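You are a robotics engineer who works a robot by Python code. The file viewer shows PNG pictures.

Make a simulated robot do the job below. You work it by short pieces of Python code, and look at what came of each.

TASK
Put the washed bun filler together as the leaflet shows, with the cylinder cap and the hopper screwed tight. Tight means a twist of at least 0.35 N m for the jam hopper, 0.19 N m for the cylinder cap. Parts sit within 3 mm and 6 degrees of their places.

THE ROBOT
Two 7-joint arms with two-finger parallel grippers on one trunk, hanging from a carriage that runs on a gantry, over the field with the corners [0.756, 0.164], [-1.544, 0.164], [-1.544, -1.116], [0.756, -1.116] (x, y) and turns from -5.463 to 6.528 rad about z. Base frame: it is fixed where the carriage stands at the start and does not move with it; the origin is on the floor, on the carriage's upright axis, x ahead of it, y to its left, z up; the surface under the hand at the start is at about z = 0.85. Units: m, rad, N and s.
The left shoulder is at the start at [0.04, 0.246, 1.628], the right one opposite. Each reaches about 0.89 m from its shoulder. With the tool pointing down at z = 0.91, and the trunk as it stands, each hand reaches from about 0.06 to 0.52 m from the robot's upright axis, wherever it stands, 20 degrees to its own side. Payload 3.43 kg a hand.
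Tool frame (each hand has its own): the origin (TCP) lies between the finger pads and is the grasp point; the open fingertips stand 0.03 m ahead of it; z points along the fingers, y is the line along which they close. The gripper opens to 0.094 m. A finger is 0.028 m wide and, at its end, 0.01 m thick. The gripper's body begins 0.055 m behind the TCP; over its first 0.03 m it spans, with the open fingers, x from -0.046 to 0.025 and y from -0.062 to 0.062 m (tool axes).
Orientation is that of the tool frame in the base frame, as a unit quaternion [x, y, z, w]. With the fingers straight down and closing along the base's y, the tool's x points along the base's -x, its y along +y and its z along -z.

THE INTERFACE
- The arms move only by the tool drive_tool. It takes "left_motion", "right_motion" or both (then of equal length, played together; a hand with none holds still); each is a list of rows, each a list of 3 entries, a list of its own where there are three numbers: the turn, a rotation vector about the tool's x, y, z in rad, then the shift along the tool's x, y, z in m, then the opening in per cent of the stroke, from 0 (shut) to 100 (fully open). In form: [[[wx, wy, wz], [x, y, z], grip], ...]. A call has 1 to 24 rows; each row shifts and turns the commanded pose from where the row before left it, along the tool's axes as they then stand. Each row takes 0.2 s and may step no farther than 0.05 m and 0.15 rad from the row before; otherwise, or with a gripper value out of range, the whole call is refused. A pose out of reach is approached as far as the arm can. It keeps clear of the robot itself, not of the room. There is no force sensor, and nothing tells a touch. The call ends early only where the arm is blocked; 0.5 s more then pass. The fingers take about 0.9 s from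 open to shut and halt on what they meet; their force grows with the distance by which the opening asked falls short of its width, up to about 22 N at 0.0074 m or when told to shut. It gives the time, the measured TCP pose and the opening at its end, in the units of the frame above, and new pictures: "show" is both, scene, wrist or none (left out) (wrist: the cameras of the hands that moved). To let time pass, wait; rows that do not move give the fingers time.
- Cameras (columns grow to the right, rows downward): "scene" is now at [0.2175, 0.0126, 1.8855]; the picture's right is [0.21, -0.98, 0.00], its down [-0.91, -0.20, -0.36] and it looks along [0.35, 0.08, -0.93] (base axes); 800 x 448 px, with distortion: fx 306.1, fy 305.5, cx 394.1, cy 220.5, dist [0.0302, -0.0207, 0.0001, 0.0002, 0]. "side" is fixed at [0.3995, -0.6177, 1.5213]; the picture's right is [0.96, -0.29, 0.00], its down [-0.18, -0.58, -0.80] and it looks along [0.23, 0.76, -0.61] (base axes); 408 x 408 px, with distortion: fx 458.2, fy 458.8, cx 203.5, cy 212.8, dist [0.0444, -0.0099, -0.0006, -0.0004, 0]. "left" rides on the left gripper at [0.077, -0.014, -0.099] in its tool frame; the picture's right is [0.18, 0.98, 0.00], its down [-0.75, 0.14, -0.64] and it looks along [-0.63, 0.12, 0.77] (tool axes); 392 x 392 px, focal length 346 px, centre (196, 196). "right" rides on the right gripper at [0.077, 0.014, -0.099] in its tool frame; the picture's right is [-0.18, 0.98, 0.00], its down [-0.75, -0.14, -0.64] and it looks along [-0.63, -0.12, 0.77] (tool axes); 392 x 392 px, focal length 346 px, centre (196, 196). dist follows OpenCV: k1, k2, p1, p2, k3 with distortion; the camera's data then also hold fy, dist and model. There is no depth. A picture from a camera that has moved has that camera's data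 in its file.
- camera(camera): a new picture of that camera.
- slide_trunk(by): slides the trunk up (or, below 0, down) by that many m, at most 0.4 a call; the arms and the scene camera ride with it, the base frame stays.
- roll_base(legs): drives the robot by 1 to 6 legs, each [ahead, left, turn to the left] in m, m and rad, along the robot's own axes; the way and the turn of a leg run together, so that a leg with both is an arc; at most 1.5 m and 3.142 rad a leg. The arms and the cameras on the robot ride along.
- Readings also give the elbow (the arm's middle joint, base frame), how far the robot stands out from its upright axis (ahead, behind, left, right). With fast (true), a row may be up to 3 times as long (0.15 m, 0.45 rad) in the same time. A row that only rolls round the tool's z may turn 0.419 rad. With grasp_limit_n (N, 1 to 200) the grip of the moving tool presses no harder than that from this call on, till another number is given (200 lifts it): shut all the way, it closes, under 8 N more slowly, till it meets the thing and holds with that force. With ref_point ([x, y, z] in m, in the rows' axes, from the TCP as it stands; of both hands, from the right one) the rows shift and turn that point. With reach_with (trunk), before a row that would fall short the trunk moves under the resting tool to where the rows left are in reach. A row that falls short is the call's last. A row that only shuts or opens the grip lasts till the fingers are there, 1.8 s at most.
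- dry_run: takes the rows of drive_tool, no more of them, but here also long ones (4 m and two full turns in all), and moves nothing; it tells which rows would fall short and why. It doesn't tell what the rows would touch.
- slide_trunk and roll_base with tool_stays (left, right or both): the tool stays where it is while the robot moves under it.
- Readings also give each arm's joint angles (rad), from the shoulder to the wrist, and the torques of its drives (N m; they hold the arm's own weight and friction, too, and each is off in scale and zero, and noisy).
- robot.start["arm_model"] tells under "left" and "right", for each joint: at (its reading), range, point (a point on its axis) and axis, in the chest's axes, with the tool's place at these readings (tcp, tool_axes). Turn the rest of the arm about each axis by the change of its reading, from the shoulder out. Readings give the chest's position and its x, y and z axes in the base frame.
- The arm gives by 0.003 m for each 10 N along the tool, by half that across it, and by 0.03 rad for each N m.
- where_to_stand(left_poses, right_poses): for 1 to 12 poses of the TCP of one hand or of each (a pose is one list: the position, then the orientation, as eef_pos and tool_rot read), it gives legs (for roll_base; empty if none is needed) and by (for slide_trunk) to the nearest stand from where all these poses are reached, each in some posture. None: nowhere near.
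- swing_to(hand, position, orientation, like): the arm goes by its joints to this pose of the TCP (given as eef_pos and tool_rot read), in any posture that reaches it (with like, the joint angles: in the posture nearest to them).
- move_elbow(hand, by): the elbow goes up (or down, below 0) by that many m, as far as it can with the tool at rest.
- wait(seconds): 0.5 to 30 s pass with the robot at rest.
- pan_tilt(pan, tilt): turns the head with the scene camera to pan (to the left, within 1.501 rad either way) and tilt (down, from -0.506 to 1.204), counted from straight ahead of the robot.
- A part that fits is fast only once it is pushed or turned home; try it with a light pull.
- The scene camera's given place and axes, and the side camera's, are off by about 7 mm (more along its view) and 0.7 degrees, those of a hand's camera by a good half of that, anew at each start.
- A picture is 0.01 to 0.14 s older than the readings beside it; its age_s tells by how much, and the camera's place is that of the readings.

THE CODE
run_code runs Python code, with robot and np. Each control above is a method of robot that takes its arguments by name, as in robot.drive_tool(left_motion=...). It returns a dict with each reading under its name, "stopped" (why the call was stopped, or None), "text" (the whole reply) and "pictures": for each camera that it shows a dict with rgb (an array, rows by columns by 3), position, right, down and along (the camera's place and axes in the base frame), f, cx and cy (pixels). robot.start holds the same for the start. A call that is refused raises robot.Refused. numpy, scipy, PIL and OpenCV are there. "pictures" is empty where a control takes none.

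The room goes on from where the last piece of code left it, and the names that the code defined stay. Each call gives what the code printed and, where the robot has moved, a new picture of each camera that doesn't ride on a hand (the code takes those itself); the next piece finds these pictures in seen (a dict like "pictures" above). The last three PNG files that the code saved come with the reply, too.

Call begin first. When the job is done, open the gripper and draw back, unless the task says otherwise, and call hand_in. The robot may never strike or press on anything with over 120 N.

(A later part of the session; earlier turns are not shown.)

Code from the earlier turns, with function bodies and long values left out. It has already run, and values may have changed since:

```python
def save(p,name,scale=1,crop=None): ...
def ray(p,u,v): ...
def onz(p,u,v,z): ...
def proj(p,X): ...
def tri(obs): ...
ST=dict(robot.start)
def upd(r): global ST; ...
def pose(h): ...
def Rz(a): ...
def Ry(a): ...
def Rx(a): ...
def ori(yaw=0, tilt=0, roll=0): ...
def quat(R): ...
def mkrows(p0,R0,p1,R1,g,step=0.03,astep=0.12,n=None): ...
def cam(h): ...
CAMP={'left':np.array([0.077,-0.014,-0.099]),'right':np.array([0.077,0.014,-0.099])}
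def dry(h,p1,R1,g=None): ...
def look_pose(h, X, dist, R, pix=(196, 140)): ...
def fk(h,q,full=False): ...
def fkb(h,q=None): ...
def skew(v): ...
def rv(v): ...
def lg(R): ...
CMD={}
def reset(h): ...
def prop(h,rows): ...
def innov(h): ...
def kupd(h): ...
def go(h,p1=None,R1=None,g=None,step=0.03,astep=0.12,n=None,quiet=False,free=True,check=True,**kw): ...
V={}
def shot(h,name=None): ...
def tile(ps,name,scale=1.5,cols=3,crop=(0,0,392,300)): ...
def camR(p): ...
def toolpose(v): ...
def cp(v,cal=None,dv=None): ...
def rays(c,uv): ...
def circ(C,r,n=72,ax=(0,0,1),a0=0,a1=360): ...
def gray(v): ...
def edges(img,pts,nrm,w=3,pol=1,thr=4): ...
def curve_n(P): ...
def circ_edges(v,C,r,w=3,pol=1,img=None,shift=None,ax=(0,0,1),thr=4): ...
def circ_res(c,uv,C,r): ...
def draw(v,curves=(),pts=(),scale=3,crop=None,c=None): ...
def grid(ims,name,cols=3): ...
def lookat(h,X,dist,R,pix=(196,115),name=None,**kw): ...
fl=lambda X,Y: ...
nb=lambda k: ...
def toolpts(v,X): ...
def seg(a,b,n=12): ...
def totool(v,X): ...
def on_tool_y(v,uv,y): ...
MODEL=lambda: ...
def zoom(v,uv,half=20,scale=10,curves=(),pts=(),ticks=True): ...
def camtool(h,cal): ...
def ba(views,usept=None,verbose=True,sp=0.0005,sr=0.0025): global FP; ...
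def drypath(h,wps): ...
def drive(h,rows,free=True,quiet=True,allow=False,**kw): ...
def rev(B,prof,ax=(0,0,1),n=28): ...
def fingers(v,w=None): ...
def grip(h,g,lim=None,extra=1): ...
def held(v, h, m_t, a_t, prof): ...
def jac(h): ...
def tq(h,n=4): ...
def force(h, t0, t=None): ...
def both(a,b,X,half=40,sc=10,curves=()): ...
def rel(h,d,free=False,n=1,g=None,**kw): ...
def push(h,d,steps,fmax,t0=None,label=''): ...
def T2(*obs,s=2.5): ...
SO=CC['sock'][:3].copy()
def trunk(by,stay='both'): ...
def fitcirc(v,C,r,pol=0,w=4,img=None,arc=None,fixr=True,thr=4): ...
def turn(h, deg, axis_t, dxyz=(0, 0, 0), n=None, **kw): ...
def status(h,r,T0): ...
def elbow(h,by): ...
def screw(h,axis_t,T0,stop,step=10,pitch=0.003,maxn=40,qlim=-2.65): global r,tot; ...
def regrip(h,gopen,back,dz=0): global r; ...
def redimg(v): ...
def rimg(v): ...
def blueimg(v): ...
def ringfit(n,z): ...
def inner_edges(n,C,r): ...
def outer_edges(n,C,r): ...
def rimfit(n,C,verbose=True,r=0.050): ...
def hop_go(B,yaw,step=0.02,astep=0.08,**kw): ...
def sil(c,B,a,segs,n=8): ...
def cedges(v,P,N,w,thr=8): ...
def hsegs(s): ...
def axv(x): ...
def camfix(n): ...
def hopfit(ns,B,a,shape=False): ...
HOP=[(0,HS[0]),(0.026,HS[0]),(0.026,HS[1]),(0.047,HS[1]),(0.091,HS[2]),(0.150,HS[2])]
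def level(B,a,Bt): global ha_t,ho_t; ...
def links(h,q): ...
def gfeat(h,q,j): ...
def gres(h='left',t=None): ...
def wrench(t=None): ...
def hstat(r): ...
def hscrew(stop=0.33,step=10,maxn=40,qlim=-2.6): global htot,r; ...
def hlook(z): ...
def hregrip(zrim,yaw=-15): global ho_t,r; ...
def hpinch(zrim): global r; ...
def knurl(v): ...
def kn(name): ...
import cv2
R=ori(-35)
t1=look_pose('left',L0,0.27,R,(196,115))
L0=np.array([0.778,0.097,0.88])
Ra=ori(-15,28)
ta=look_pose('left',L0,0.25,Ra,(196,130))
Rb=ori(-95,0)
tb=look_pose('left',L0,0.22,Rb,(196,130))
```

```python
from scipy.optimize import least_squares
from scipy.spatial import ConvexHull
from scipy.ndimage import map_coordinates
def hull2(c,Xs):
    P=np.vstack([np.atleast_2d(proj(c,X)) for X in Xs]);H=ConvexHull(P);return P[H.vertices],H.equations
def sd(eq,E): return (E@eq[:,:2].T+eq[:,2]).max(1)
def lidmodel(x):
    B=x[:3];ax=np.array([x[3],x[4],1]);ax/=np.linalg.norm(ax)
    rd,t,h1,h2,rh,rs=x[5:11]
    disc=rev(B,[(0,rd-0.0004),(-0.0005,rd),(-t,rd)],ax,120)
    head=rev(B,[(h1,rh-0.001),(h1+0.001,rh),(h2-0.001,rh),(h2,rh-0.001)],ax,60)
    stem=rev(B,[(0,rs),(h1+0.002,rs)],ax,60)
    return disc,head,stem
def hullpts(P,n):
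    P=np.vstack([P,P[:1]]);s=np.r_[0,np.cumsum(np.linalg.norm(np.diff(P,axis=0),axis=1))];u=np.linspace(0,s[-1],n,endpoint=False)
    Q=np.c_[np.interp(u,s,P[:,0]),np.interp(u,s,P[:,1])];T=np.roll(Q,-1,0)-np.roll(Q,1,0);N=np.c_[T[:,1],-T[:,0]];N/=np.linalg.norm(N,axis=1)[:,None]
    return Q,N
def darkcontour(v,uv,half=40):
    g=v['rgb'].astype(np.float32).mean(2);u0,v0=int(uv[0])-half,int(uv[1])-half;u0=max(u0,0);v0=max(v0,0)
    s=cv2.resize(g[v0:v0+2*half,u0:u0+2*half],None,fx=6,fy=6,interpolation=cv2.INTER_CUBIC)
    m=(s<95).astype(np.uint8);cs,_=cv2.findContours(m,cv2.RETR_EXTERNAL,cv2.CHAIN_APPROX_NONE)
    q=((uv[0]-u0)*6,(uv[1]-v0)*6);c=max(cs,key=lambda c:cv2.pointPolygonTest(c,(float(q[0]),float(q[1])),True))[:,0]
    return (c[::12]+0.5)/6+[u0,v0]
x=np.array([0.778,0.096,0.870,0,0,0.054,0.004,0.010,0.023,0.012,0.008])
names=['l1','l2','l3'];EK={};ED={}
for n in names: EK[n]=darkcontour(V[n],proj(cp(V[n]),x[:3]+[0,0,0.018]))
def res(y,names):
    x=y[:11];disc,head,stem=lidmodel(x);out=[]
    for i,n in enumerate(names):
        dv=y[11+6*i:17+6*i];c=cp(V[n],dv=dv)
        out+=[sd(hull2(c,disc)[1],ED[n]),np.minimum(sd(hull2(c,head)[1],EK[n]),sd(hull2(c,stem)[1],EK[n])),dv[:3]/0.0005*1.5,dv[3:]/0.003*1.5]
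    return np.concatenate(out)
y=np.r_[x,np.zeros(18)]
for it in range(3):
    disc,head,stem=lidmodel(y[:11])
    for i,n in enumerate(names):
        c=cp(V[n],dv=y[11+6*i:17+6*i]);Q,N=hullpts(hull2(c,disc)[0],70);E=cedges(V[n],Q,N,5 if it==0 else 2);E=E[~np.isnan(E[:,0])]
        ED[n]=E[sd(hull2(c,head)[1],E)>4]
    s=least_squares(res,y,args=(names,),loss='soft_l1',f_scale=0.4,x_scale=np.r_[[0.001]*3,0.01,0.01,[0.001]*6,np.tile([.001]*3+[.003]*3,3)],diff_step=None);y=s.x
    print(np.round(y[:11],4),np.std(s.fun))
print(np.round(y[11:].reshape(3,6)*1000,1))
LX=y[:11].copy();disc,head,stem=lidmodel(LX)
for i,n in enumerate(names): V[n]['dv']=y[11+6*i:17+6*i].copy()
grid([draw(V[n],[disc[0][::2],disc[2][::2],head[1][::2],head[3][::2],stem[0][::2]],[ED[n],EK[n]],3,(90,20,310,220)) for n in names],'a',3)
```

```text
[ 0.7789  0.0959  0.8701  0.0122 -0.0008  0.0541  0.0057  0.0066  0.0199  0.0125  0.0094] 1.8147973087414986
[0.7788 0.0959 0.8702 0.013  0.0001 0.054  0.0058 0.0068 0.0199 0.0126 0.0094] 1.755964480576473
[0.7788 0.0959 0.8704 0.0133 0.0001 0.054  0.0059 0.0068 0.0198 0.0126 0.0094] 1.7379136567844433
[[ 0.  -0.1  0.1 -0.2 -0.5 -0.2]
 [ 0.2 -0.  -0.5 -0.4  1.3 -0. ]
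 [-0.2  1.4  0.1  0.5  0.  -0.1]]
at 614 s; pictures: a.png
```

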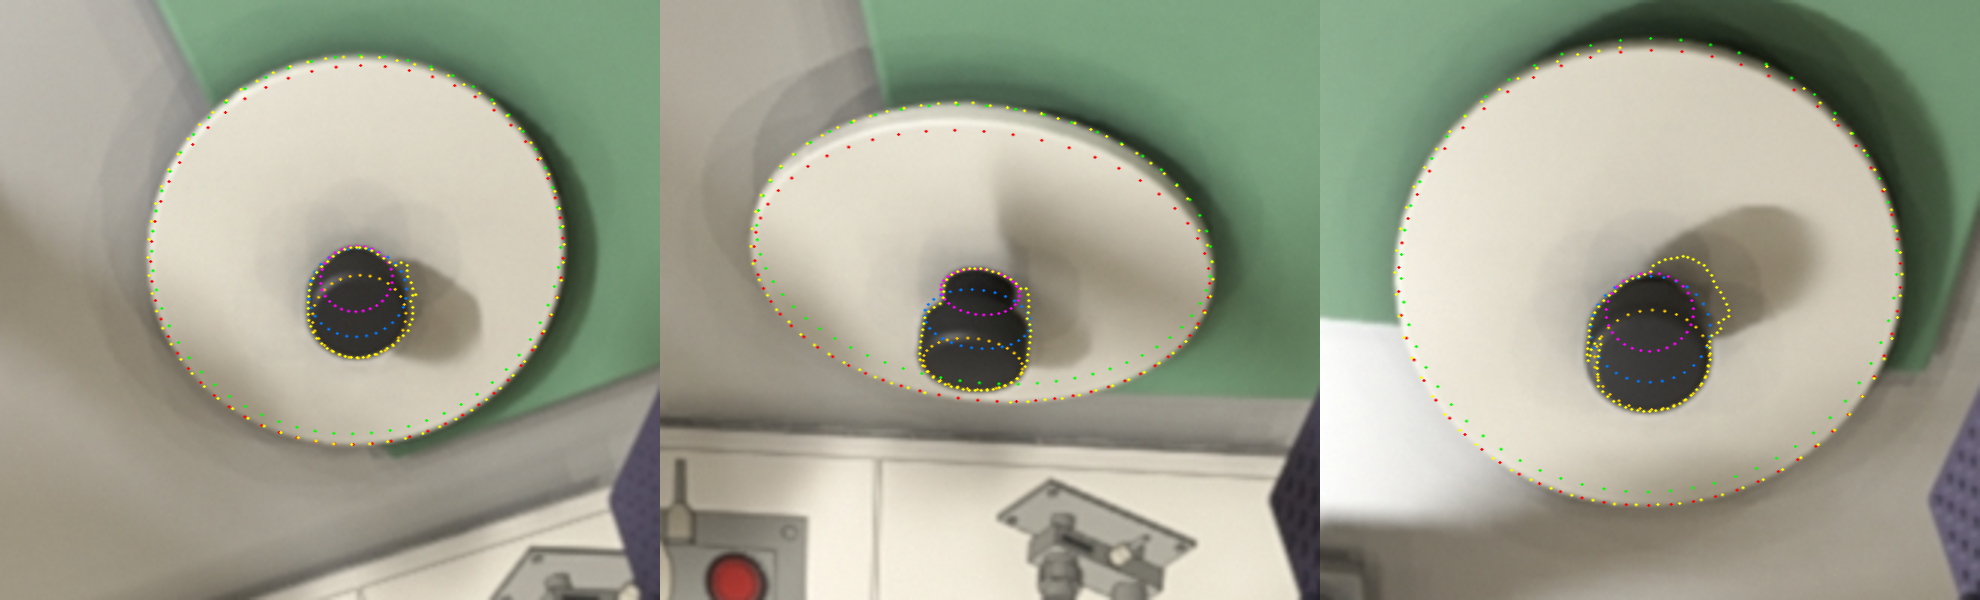

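```python
R=ori(-50);LK=np.array([0.7789,0.0958,0])
go('left',LK+[0,0,0.96],R,g=58)
go('left',LK+[0,0,0.928],R)
def lidfit(n,x0,free=(0,1),usek=True,verbose=True):
    v=V[n];x=x0.copy();c=cp(v);a=v['rgb'].astype(float)
    fing=(a[...,2]>a[...,1]+3)&(a[...,0]>a[...,1]+1);fing=cv2.dilate(cv2.morphologyEx(fing.astype(np.uint8),cv2.MORPH_OPEN,np.ones((5,5))),np.ones((11,11)))>0
    if v['hand']=='left': fing[250:]=True
    free=list(free)
    for it in range(3):
        disc,head,stem=lidmodel(x)
        def ee(Xs,n_):
            Q,N=hullpts(hull2(c,Xs)[0],n_);E=cedges(v,Q,N,5 if it==0 else 2);E=E[~np.isnan(E[:,0])];i=np.clip(E,0,391).astype(int);return E[~fing[i[:,1],i[:,0]]]
        Ed=ee(disc,120);Ed=Ed[sd(hull2(c,head)[1],Ed)>4]
        Ek=ee(head,50);Ek=Ek[sd(hull2(c,stem)[1],Ek)>3] if usek else Ek[:0]
        def f(q):
            z=x.copy();z[free]=q;d,h,s_=lidmodel(z);return np.r_[sd(hull2(c,d)[1],Ed),sd(hull2(c,h)[1],Ek)]
        s=least_squares(f,x[free],loss='soft_l1',f_scale=0.4,x_scale=0.001);x[free]=s.x
    if verbose: print(n,np.round(x[:5],4),'sd %.2f'%np.std(s.fun),len(Ed),len(Ek),'tool',np.round(totool(v,x[:3]),4))
    return x,Ed,Ek
def liddraw(n,x,pts=(),scale=3,crop=None,extra=()):
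    disc,head,stem=lidmodel(x);return draw(V[n],[disc[0][::2],disc[2][::2],head[1][::2],head[3][::2]]+list(extra),pts,scale,crop)
LX[3:5]=0;LX[2]=0.870;LX[6]=0.0048;LX[7]=0.008;LX[8]=0.0205;LX[9]=0.0128
shot('left','l4');x4,Ed,Ek=lidfit('l4',LX,(0,1,2))
grid([liddraw('l4',x4,[Ed,Ek],extra=[fingers(V['l4'])])],'a')
```

```text
left cmd [0.7784 0.0958 0.9598] meas-cmd mm [-2.   0.  -0.7] deg [-0.06  0.15  0.1 ] w 0.0552 q [0.942, 0.291, -1.878, 0.796, -0.812, -0.117, 1.253] t 615.6
left cmd [0.7789 0.096  0.9275] meas-cmd mm [ 0.2  0.7 -2. ] deg [-0.06  0.15 -0.05] w 0.0552 q [0.867, 0.157, -1.906, 0.511, -0.759, -0.009, 1.171] t 616.5
l4 [0.778  0.0955 0.8705 0.     0.    ] sd 0.40 73 37 tool [ 0.0001 -0.0011  0.0566]
at 616 s; pictures: scene, side, a.png
```

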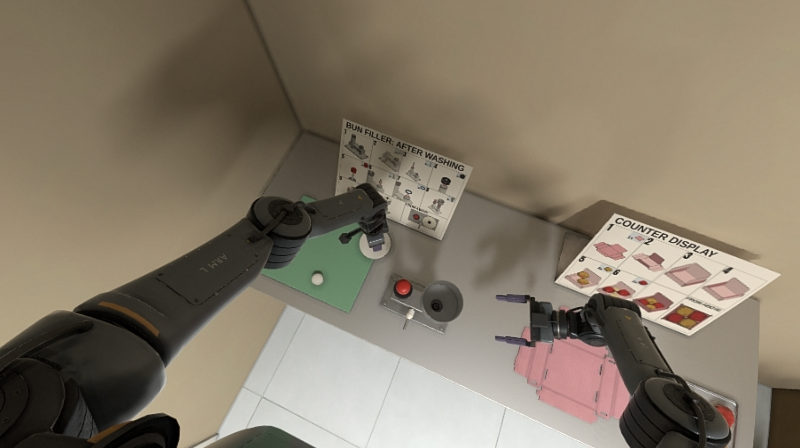

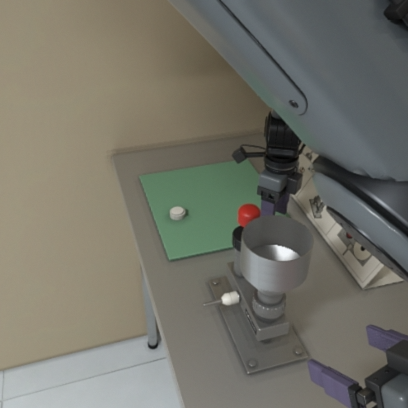

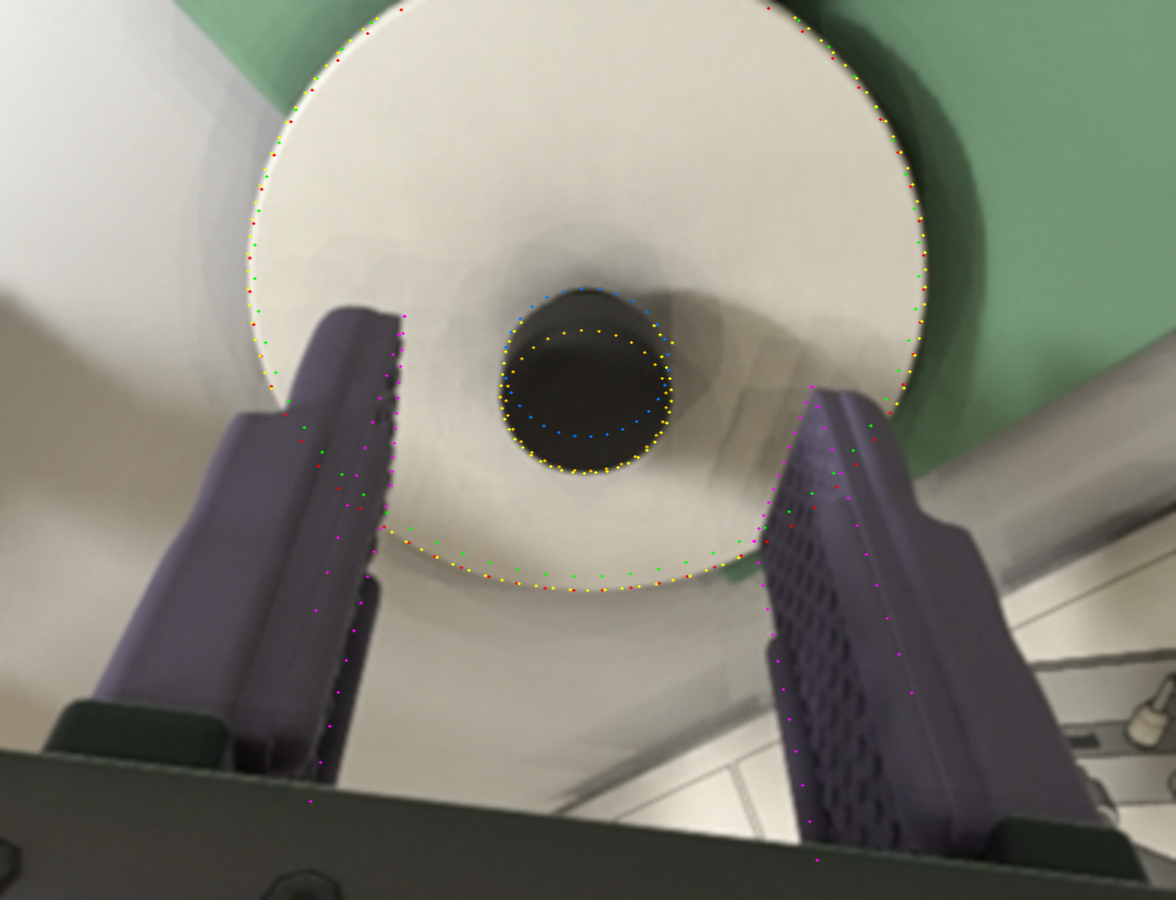

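```python
p,R,_=CMD['left']
print(drypath('left',[(p+[0,0,-0.026],R,3),(p+[0,0,-0.036],R,3)]))
print({k:ST[k] for k in ST if 'chest' in k or 'trunk' in k})
```

```text
every row is in reach
{'trunk travel left (down, up)': [-0.781, 0.0], 'chest position': [0.3012, -0.1107, 1.6283], 'chest axes': [[1.0, 0.0018, 0.0001], [-0.0018, 1.0, 0.0002], [-0.0001, -0.0002, 1.0]]}
at 616 s; pictures: scene, side
```

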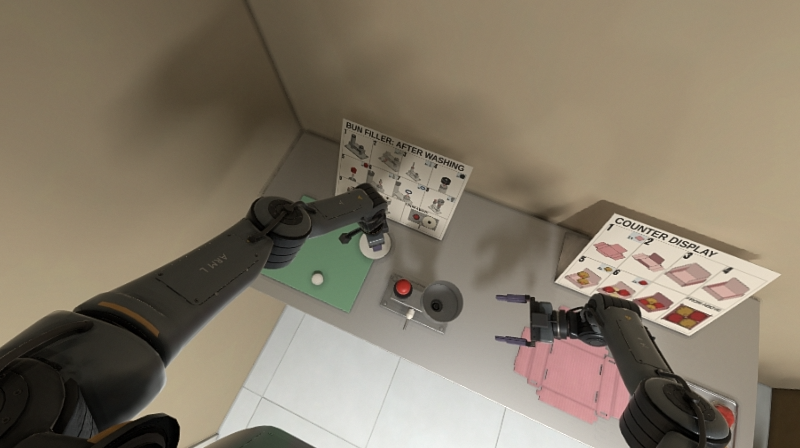

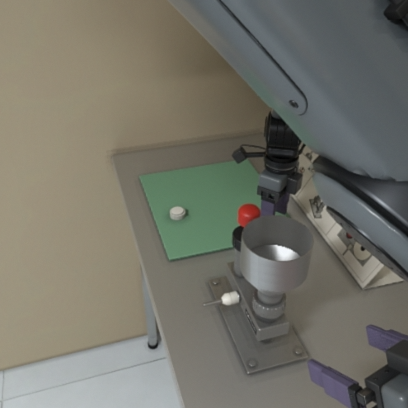

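```python
go('left',LK+[0,0,0.96],ori(-50))
trunk(-0.05)
go('left',LK+[-0.0004,-0.0003,0.928],ori(-50))
for i in range(2): r=rel('left',[0,0,0],free=True)
shot('left','l4');x4,Ed,Ek=lidfit('l4',LX,(0,1,2))
grid([liddraw('l4',x4,[Ed,Ek],2,extra=[fingers(V['l4'])])],'a')
```

```text
left cmd [0.7788 0.0956 0.9599] meas-cmd mm [-0.5 -1.1 -0.6] deg [-0.    0.   -0.05] w 0.0552 q [0.935, 0.293, -1.854, 0.789, -0.82, -0.129, 1.234] t 617.3
trunk None [0.3002, -0.1112, 1.5813] [0.6136, 0.2396, 1.406] [1.028, 0.405, -1.852, 1.04, -0.895, -0.19, 1.339] [0.705, 0.611, -1.272, 0.747, -1.286, 0.763, -0.436]
left cmd [0.7784 0.0957 0.9279] meas-cmd mm [-0.2  0.3 -0.1] deg [ 0.06 -0.15  0.05] w 0.0552 q [0.972, 0.339, -1.866, 0.894, -0.836, -0.157, 1.279] t 619.8
l4 [0.7765 0.0951 0.8697 0.     0.    ] sd 0.40 72 37 tool [ 0.0009 -0.0019  0.0584]
at 620 s; pictures: scene, side, a.png
```

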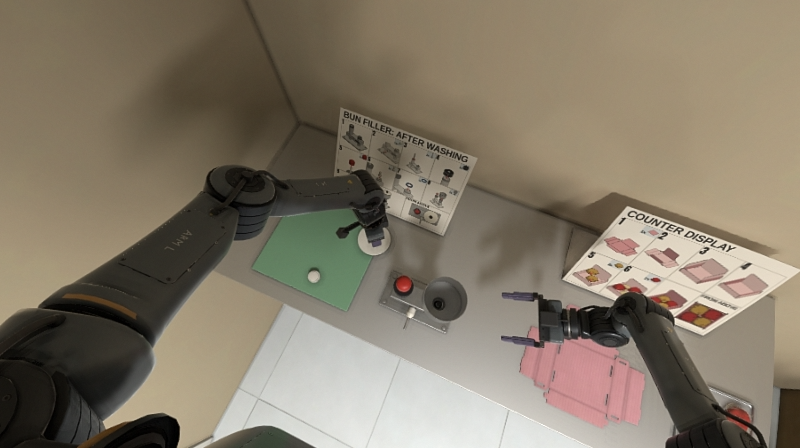

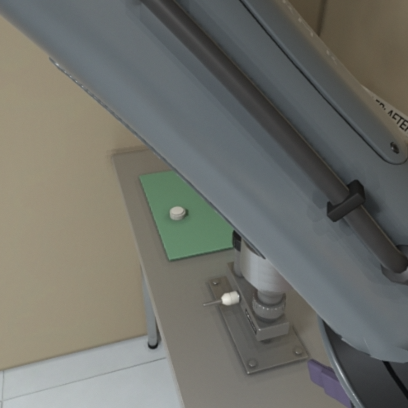

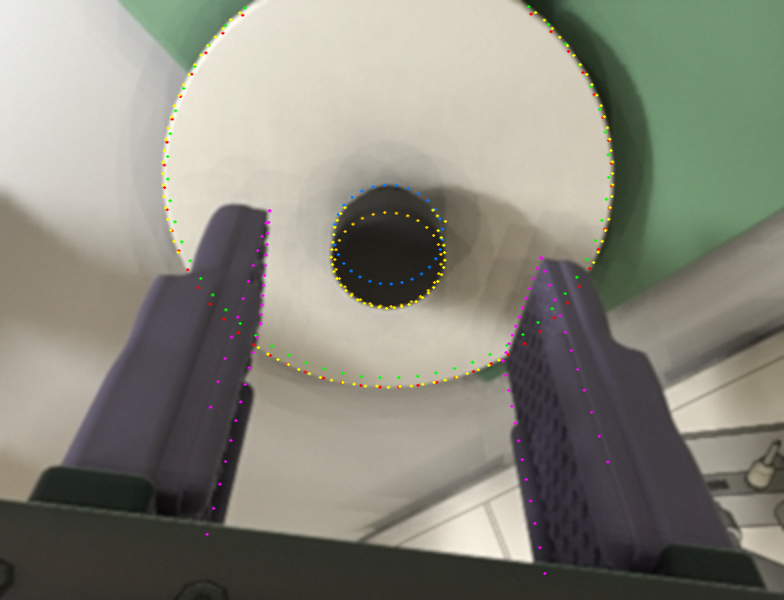

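```python
R=CMD['left'][1]
rel('left',R@[0.0006,-0.0016,0.0],free=True)
r=rel('left',R@[0,0,0.026],n=4,g=42,free=False);print(np.round(r['inn'][:3]*1000,1))
shot('left','l5');x0=LX.copy();x5,Ed,Ek=lidfit('l5',x0,(0,1,2))
grip('left',0,6,4);grip('left',0,200,2)
shot('left','l6');x6,Ed6,Ek6=lidfit('l6',x5,(0,1,2),usek=False)
grid([liddraw('l5',x5,[Ed,Ek],2.5,extra=[fingers(V['l5'])]),liddraw('l6',x6,[Ed6],2.5)],'a')
```

```text
[ 0.8 -0.2  1.5]
l5 [0.777  0.0953 0.87   0.     0.    ] sd 0.40 82 34 tool [ 0.0002 -0.0002  0.0325]
left width 0.0252 inn [ 0.8 -0.2  1.4]
left width 0.0246 inn [ 0.8 -0.2  1.4]
l6 [0.7774 0.0955 0.87   0.     0.    ] sd 0.19 82 0 tool [0.0001 0.0002 0.0325]
at 626 s; pictures: scene, side, a.png
```

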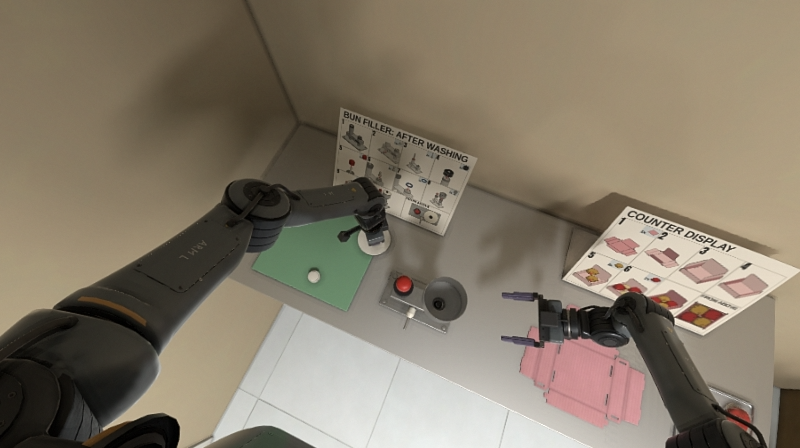

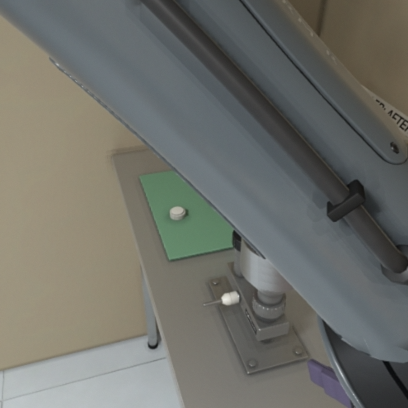

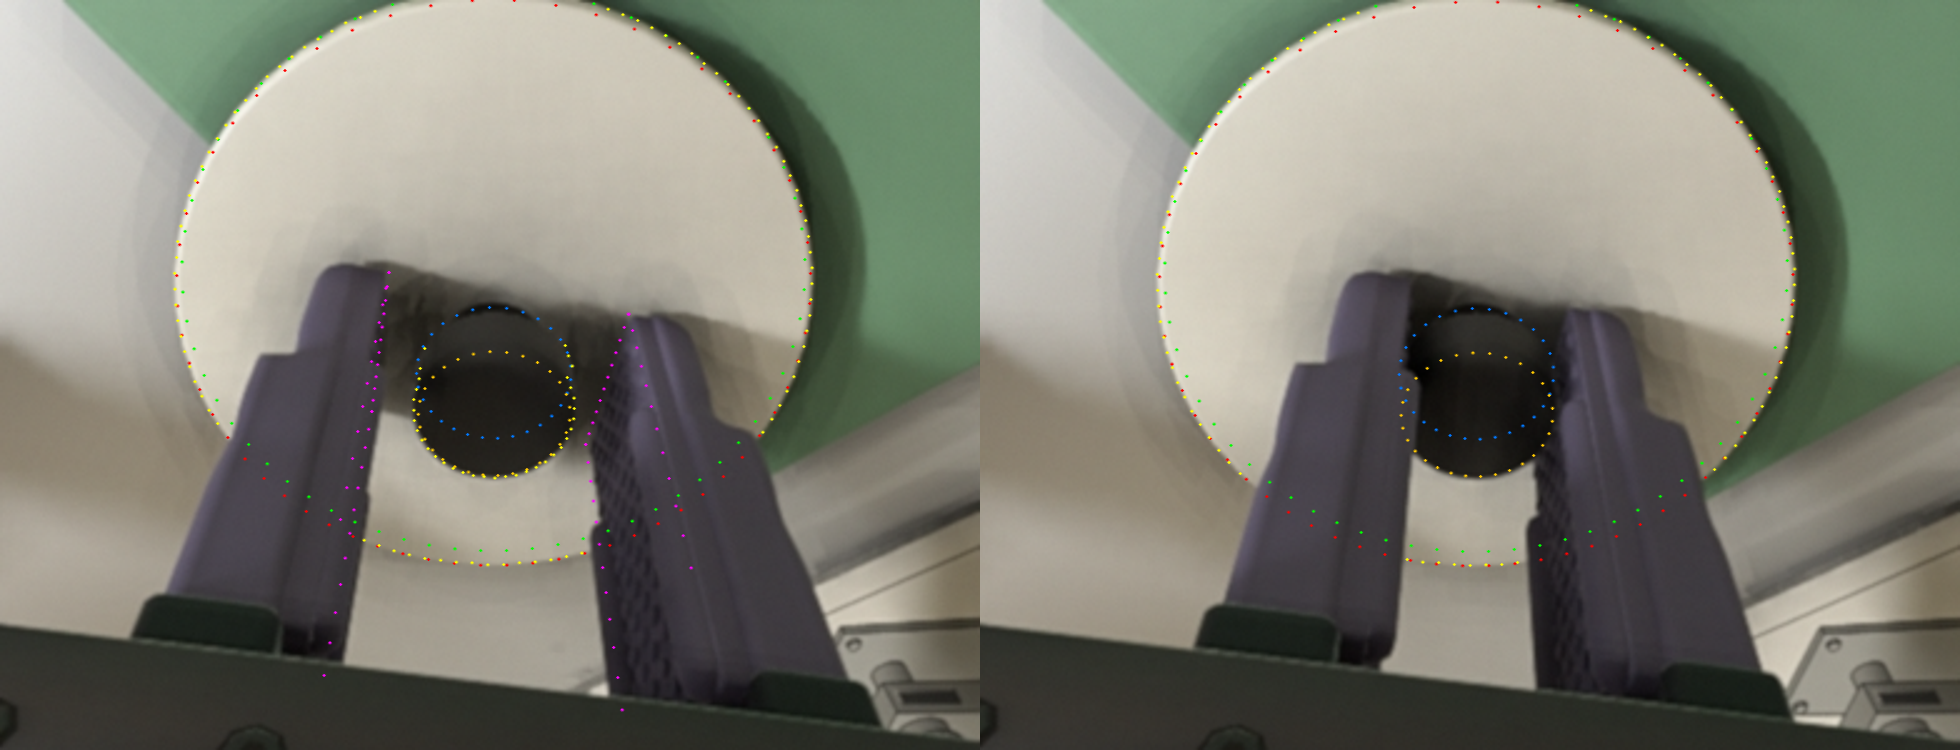

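```python
rel('left',[0,0,0.02],n=3,free=True)
go('left',CMD['left'][0]+[0,0,0.08],step=0.02)
trunk(0.047)
go('left',[0.76,0.07,1.165],ori(-50),step=0.025)
def lidheld(n,t=(0.0001,0.0002,0.0325),free=(0,1,2)):
    v=V[n];x=LX.copy();x[:3]=toolpts(v,np.array(t));a=toolpts(v,np.array(t)-[0,0,1])-x[:3];x[3:5]=a[:2]/a[2]
    return lidfit(n,x,free,usek=False)
shot('left','l7');x7,Ed,Ek=lidheld('l7')
x7b,_,_=lidheld('l7',free=(0,1,2,3,4))
grid([liddraw('l7',x7,[Ed],2.5)],'a');print(CMD['right'][0],ST['right_joint angles'])
```

```text
left cmd [0.7772 0.0957 1.0027] meas-cmd mm [-0.4  1.   1.1] deg [ 0.02 -0.    0.01] w 0.0246 q [1.093, 0.497, -1.808, 1.234, -0.988, -0.25, 1.41] t 627.8
trunk None [0.2997, -0.1106, 1.6252] [0.6122, 0.2462, 1.4499] [1.025, 0.412, -1.854, 1.052, -0.888, -0.201, 1.34] [0.782, 0.426, -1.709, 0.44, -1.054, 1.136, -0.375]
left cmd [0.7593 0.0695 1.1653] meas-cmd mm [-1.1 -0.8  0.6] deg [ 0.06 -0.15  0.05] w 0.0246 q [1.248, 0.595, -1.716, 1.6, -1.248, -0.281, 1.677] t 631.2
l7 [ 0.7593  0.0695  1.1326 -0.002  -0.0008] sd 0.56 80 0 tool [0.     0.0002 0.0328]
l7 [0.7594 0.0696 1.1326 0.0033 0.001 ] sd 0.58 79 0 tool [0.     0.0002 0.0328]
[ 0.6884 -0.3422  1.0224] [0.782, 0.429, -1.698, 0.445, -1.065, 1.126, -0.384]
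at 631 s; pictures: scene, side, a.png
```

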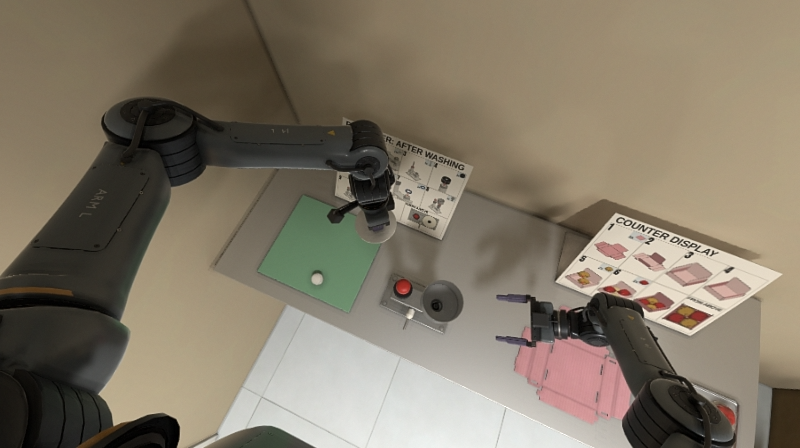

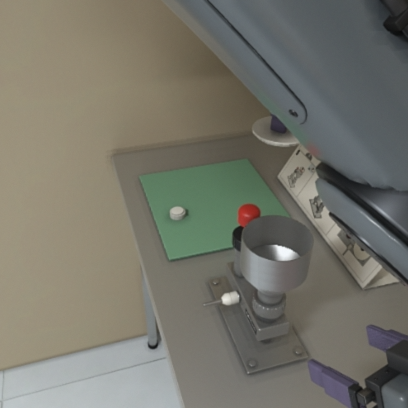

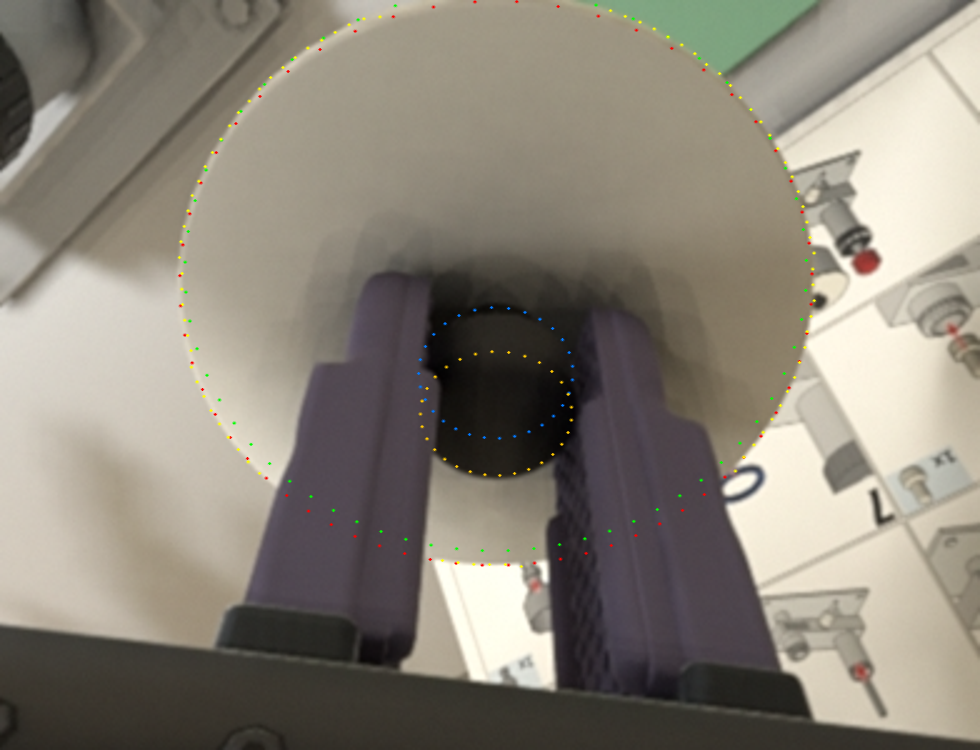

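```python
go('right',CMD['right'][0]+[0,0,0.088])
go('left',[SO[0],SO[1],1.165],ori(-50),step=0.025)
go('left',[SO[0],SO[1],1.150],ori(-50),step=0.01)
shot('right','m1');shot('left','m2');x8,Ed,Ek=lidheld('m2')
grid([liddraw('m1',x8,[],4,(70,40,330,220),extra=rev([SO[0],SO[1],0.9365],HOP[-2:])),liddraw('m2',x8,[Ed],2.4,extra=rev([SO[0],SO[1],0.9365],HOP[-1:],n=60))],'a')
```

```text
right cmd [ 0.6881 -0.342   1.111 ] meas-cmd mm [-0.5  0.3  1.1] deg [-0.18  0.02 -0.07] w 0.094 q [0.663, 0.763, -1.161, 1.059, -1.241, 0.679, -0.25] t 632.2
left cmd [ 0.6507 -0.1619  1.1648] meas-cmd mm [-0.5 -2.7 -0.4] deg [-0.1   0.05  0.1 ] w 0.0246 q [1.281, 0.009, -1.866, 1.566, -1.271, -0.286, 2.253] t 634.8
left cmd [ 0.6509 -0.1607  1.1505] meas-cmd mm [ 0.4 -0.5  1.3] deg [-0.21  0.1  -0.16] w 0.0246 q [1.26, 0.01, -1.883, 1.539, -1.243, -0.3, 2.224] t 635.6
m2 [ 0.6511 -0.1611  1.1177  0.0009  0.0019] sd 0.37 82 0 tool [-0.0003 -0.      0.033 ]
at 636 s; pictures: scene, side
```

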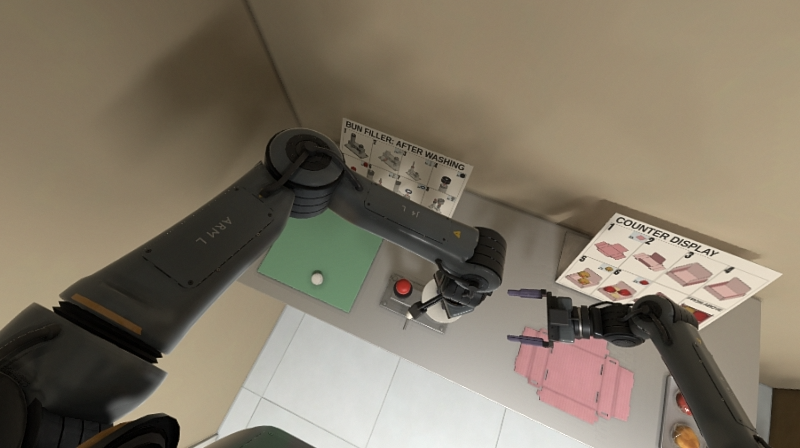

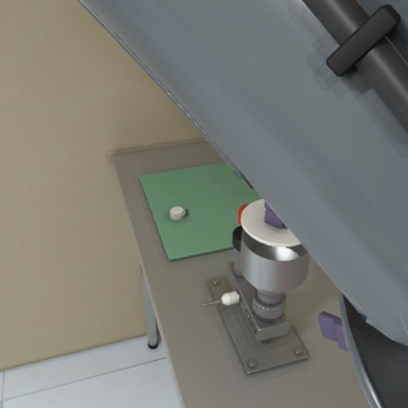

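```python
grid([liddraw('m1',x8,[],4,(70,40,330,220),extra=rev([SO[0],SO[1],0.9365],HOP[-2:])),liddraw('m2',x8,[Ed],2.4,extra=rev([SO[0],SO[1],0.9365],HOP[-1:],n=60))],'c')
```

```text
at 636 s; pictures: none, as the robot has not moved
```

```python
grid([liddraw('m1',x8,[],6,(70,40,330,220),extra=rev([SO[0],SO[1],0.9365],HOP[-2:]))],'a')
grid([liddraw('m2',x8,[Ed],2.4,extra=rev([SO[0],SO[1],0.9365],HOP[-1:],n=60))],'b')
```

```text
at 636 s; pictures: a.png, b.png
```

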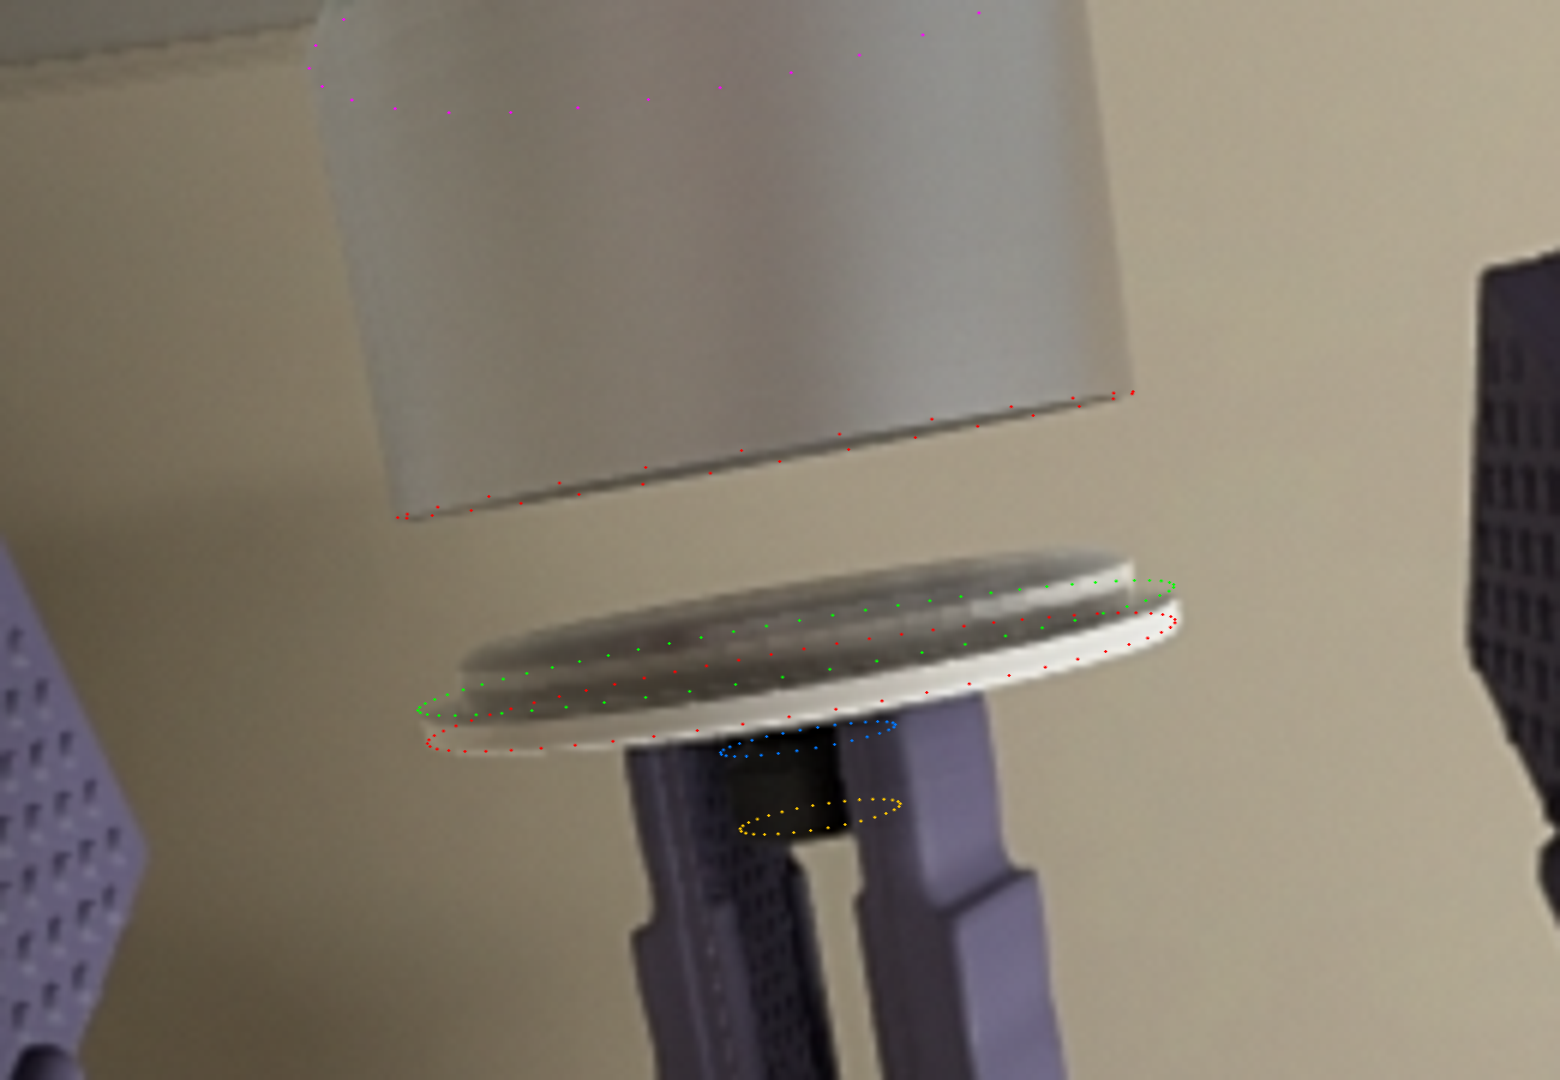

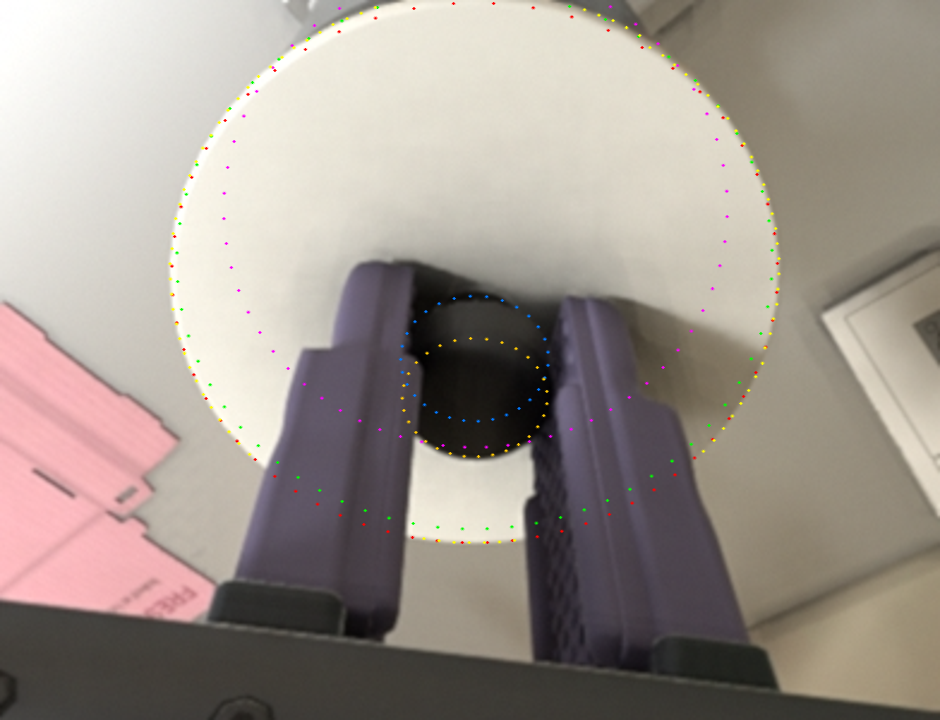

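```python
go('left',[SO[0]+0.0002,SO[1],1.134],ori(-50),step=0.005)
T0=tq('left')
F=push('left',[0,0,-0.0015],12,6,T0)
shot('right','m3');shot('left','m4');x9,Ed,Ek=lidheld('m4')
grid([liddraw('m3',x9,[],6,(70,40,330,220),extra=rev([SO[0],SO[1],0.9365],HOP[-2:]))],'a')
```

```text
left cmd [ 0.6508 -0.1603  1.1336] meas-cmd mm [-0.7  1.  -1.4] deg [-0.1   0.05 -0.16] w 0.0246 q [1.244, -0.002, -1.918, 1.503, -1.201, -0.302, 2.201] t 636.9
0 cmd [ 0.6508 -0.1603  1.1321] inn [0.2 0.5 0.9] F [ 0.4 -0.5 -0.7] w 0.0246
1 cmd [ 0.6508 -0.1603  1.1306] inn [-0.   0.6 -0.5] F [ 0.1 -0.4 -1.8] w 0.0246
2 cmd [ 0.6508 -0.1603  1.1291] inn [2.  0.1 1.5] F [-0.   0.1 -0.9] w 0.0246
3 cmd [ 0.6508 -0.1603  1.1276] inn [-0.  -0.8  3.3] F [ 0.1  0.  -3.3] w 0.0247
4 cmd [ 0.6508 -0.1603  1.1261] inn [ 1.1 -1.1  0.7] F [-0.5  2.1 -0.8] w 0.0246
5 cmd [ 0.6508 -0.1603  1.1246] inn [ 1.3 -1.2  1.7] F [-0.1  1.1 -6.4] w 0.0247
m4 [ 0.6511 -0.1602  1.0923  0.0006  0.0012] sd 0.82 68 0 tool [0.0004 0.0002 0.0328]
at 642 s; pictures: scene, side, a.png
```

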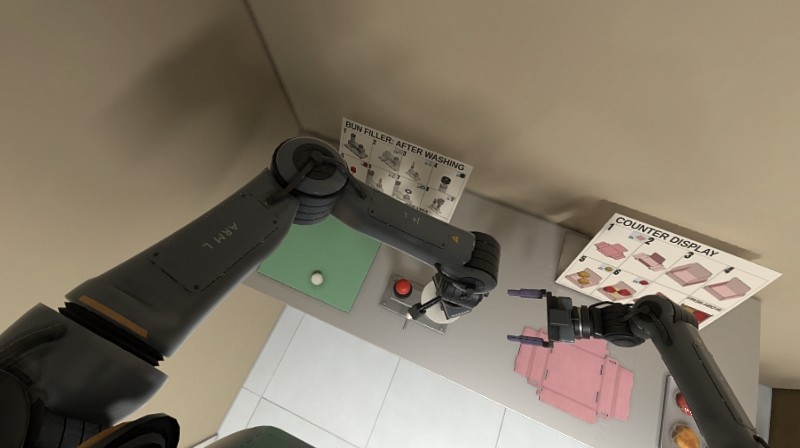

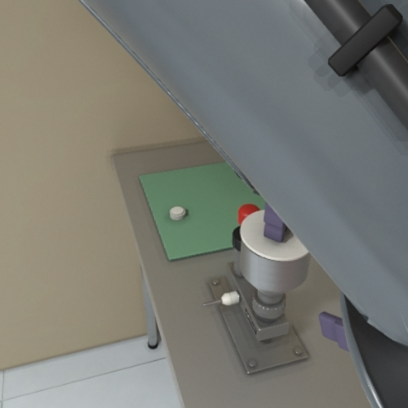

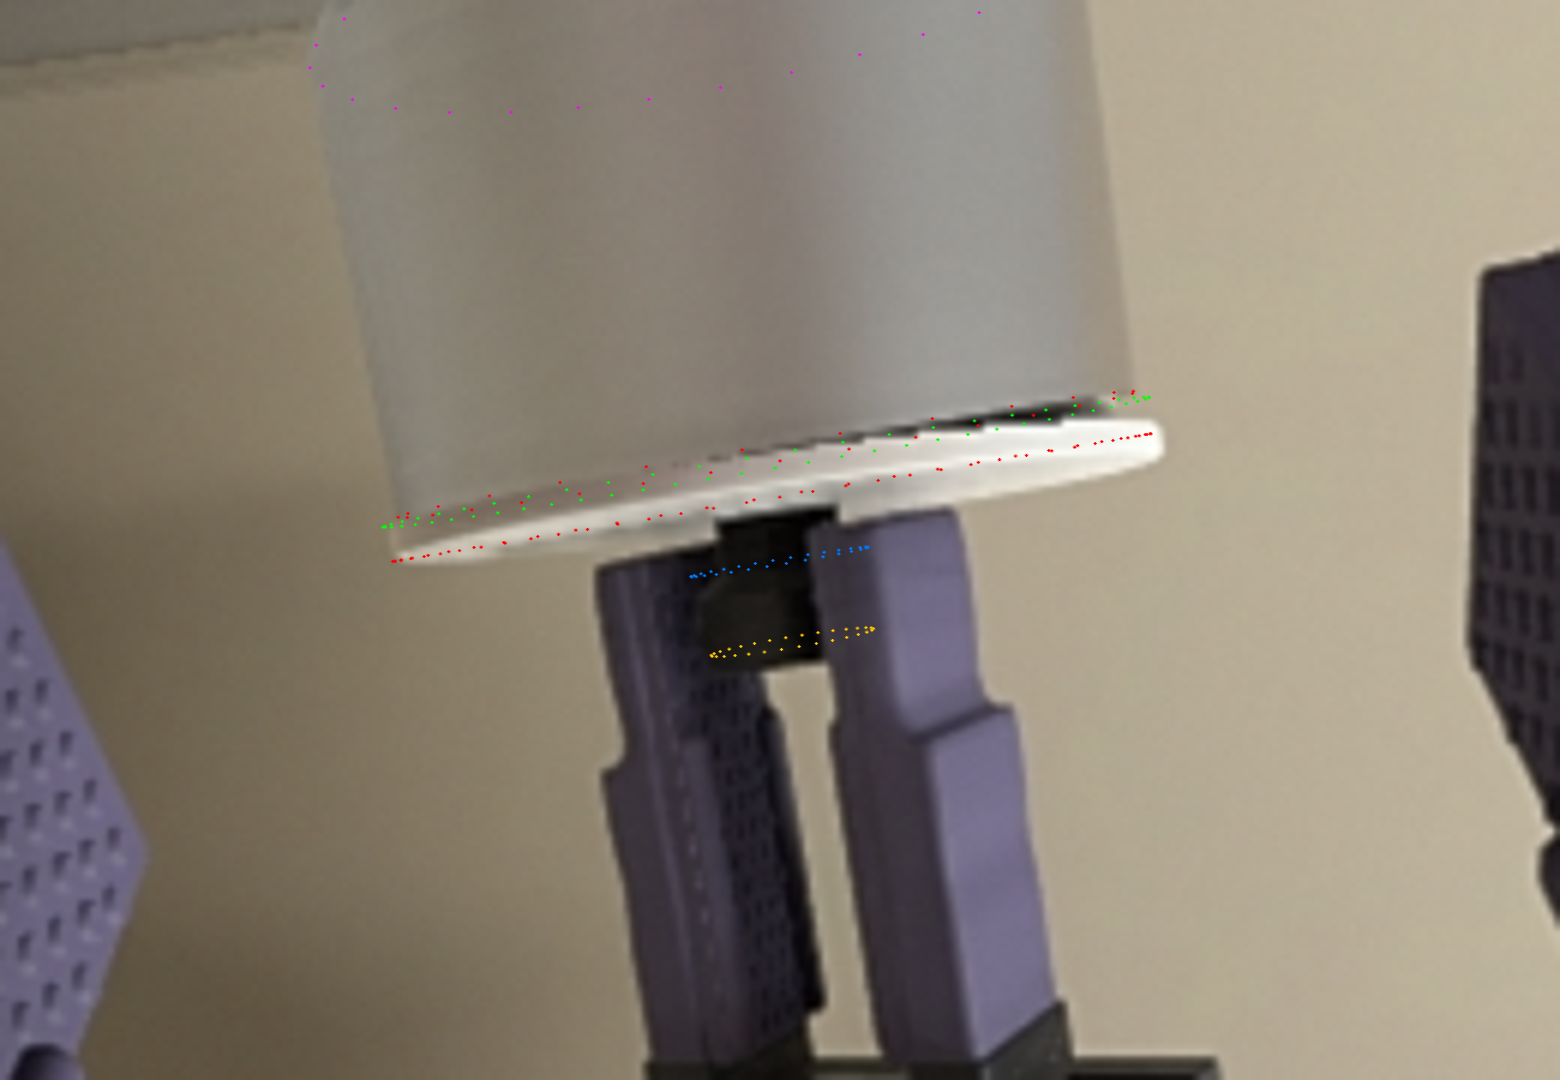

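```python
x9b,Ed,Ek=lidheld('m4',free=(0,1,2,3,4))
rel('left',[0,0,0.011],n=4,free=False)
shot('right','m5');shot('left','m6');x10,Ed,Ek=lidheld('m6',free=(0,1,2,3,4))
grid([zoom(V['m5'],(200,125),72,12,ticks=True)[400:1350]],'a')
grid([liddraw('m6',x10,[Ed],2.4,extra=rev([SO[0],SO[1],0.9365],HOP[-1:],n=60))],'b')
```

```text
m4 [ 0.651  -0.1604  1.0921  0.0367 -0.0589] sd 0.49 80 0 tool [ 0.0003 -0.      0.033 ]
m6 [ 0.651  -0.1604  1.1026  0.0144 -0.0282] sd 0.40 80 0 tool [-0.    -0.     0.033]
at 643 s; pictures: scene, side, a.png, b.png
```

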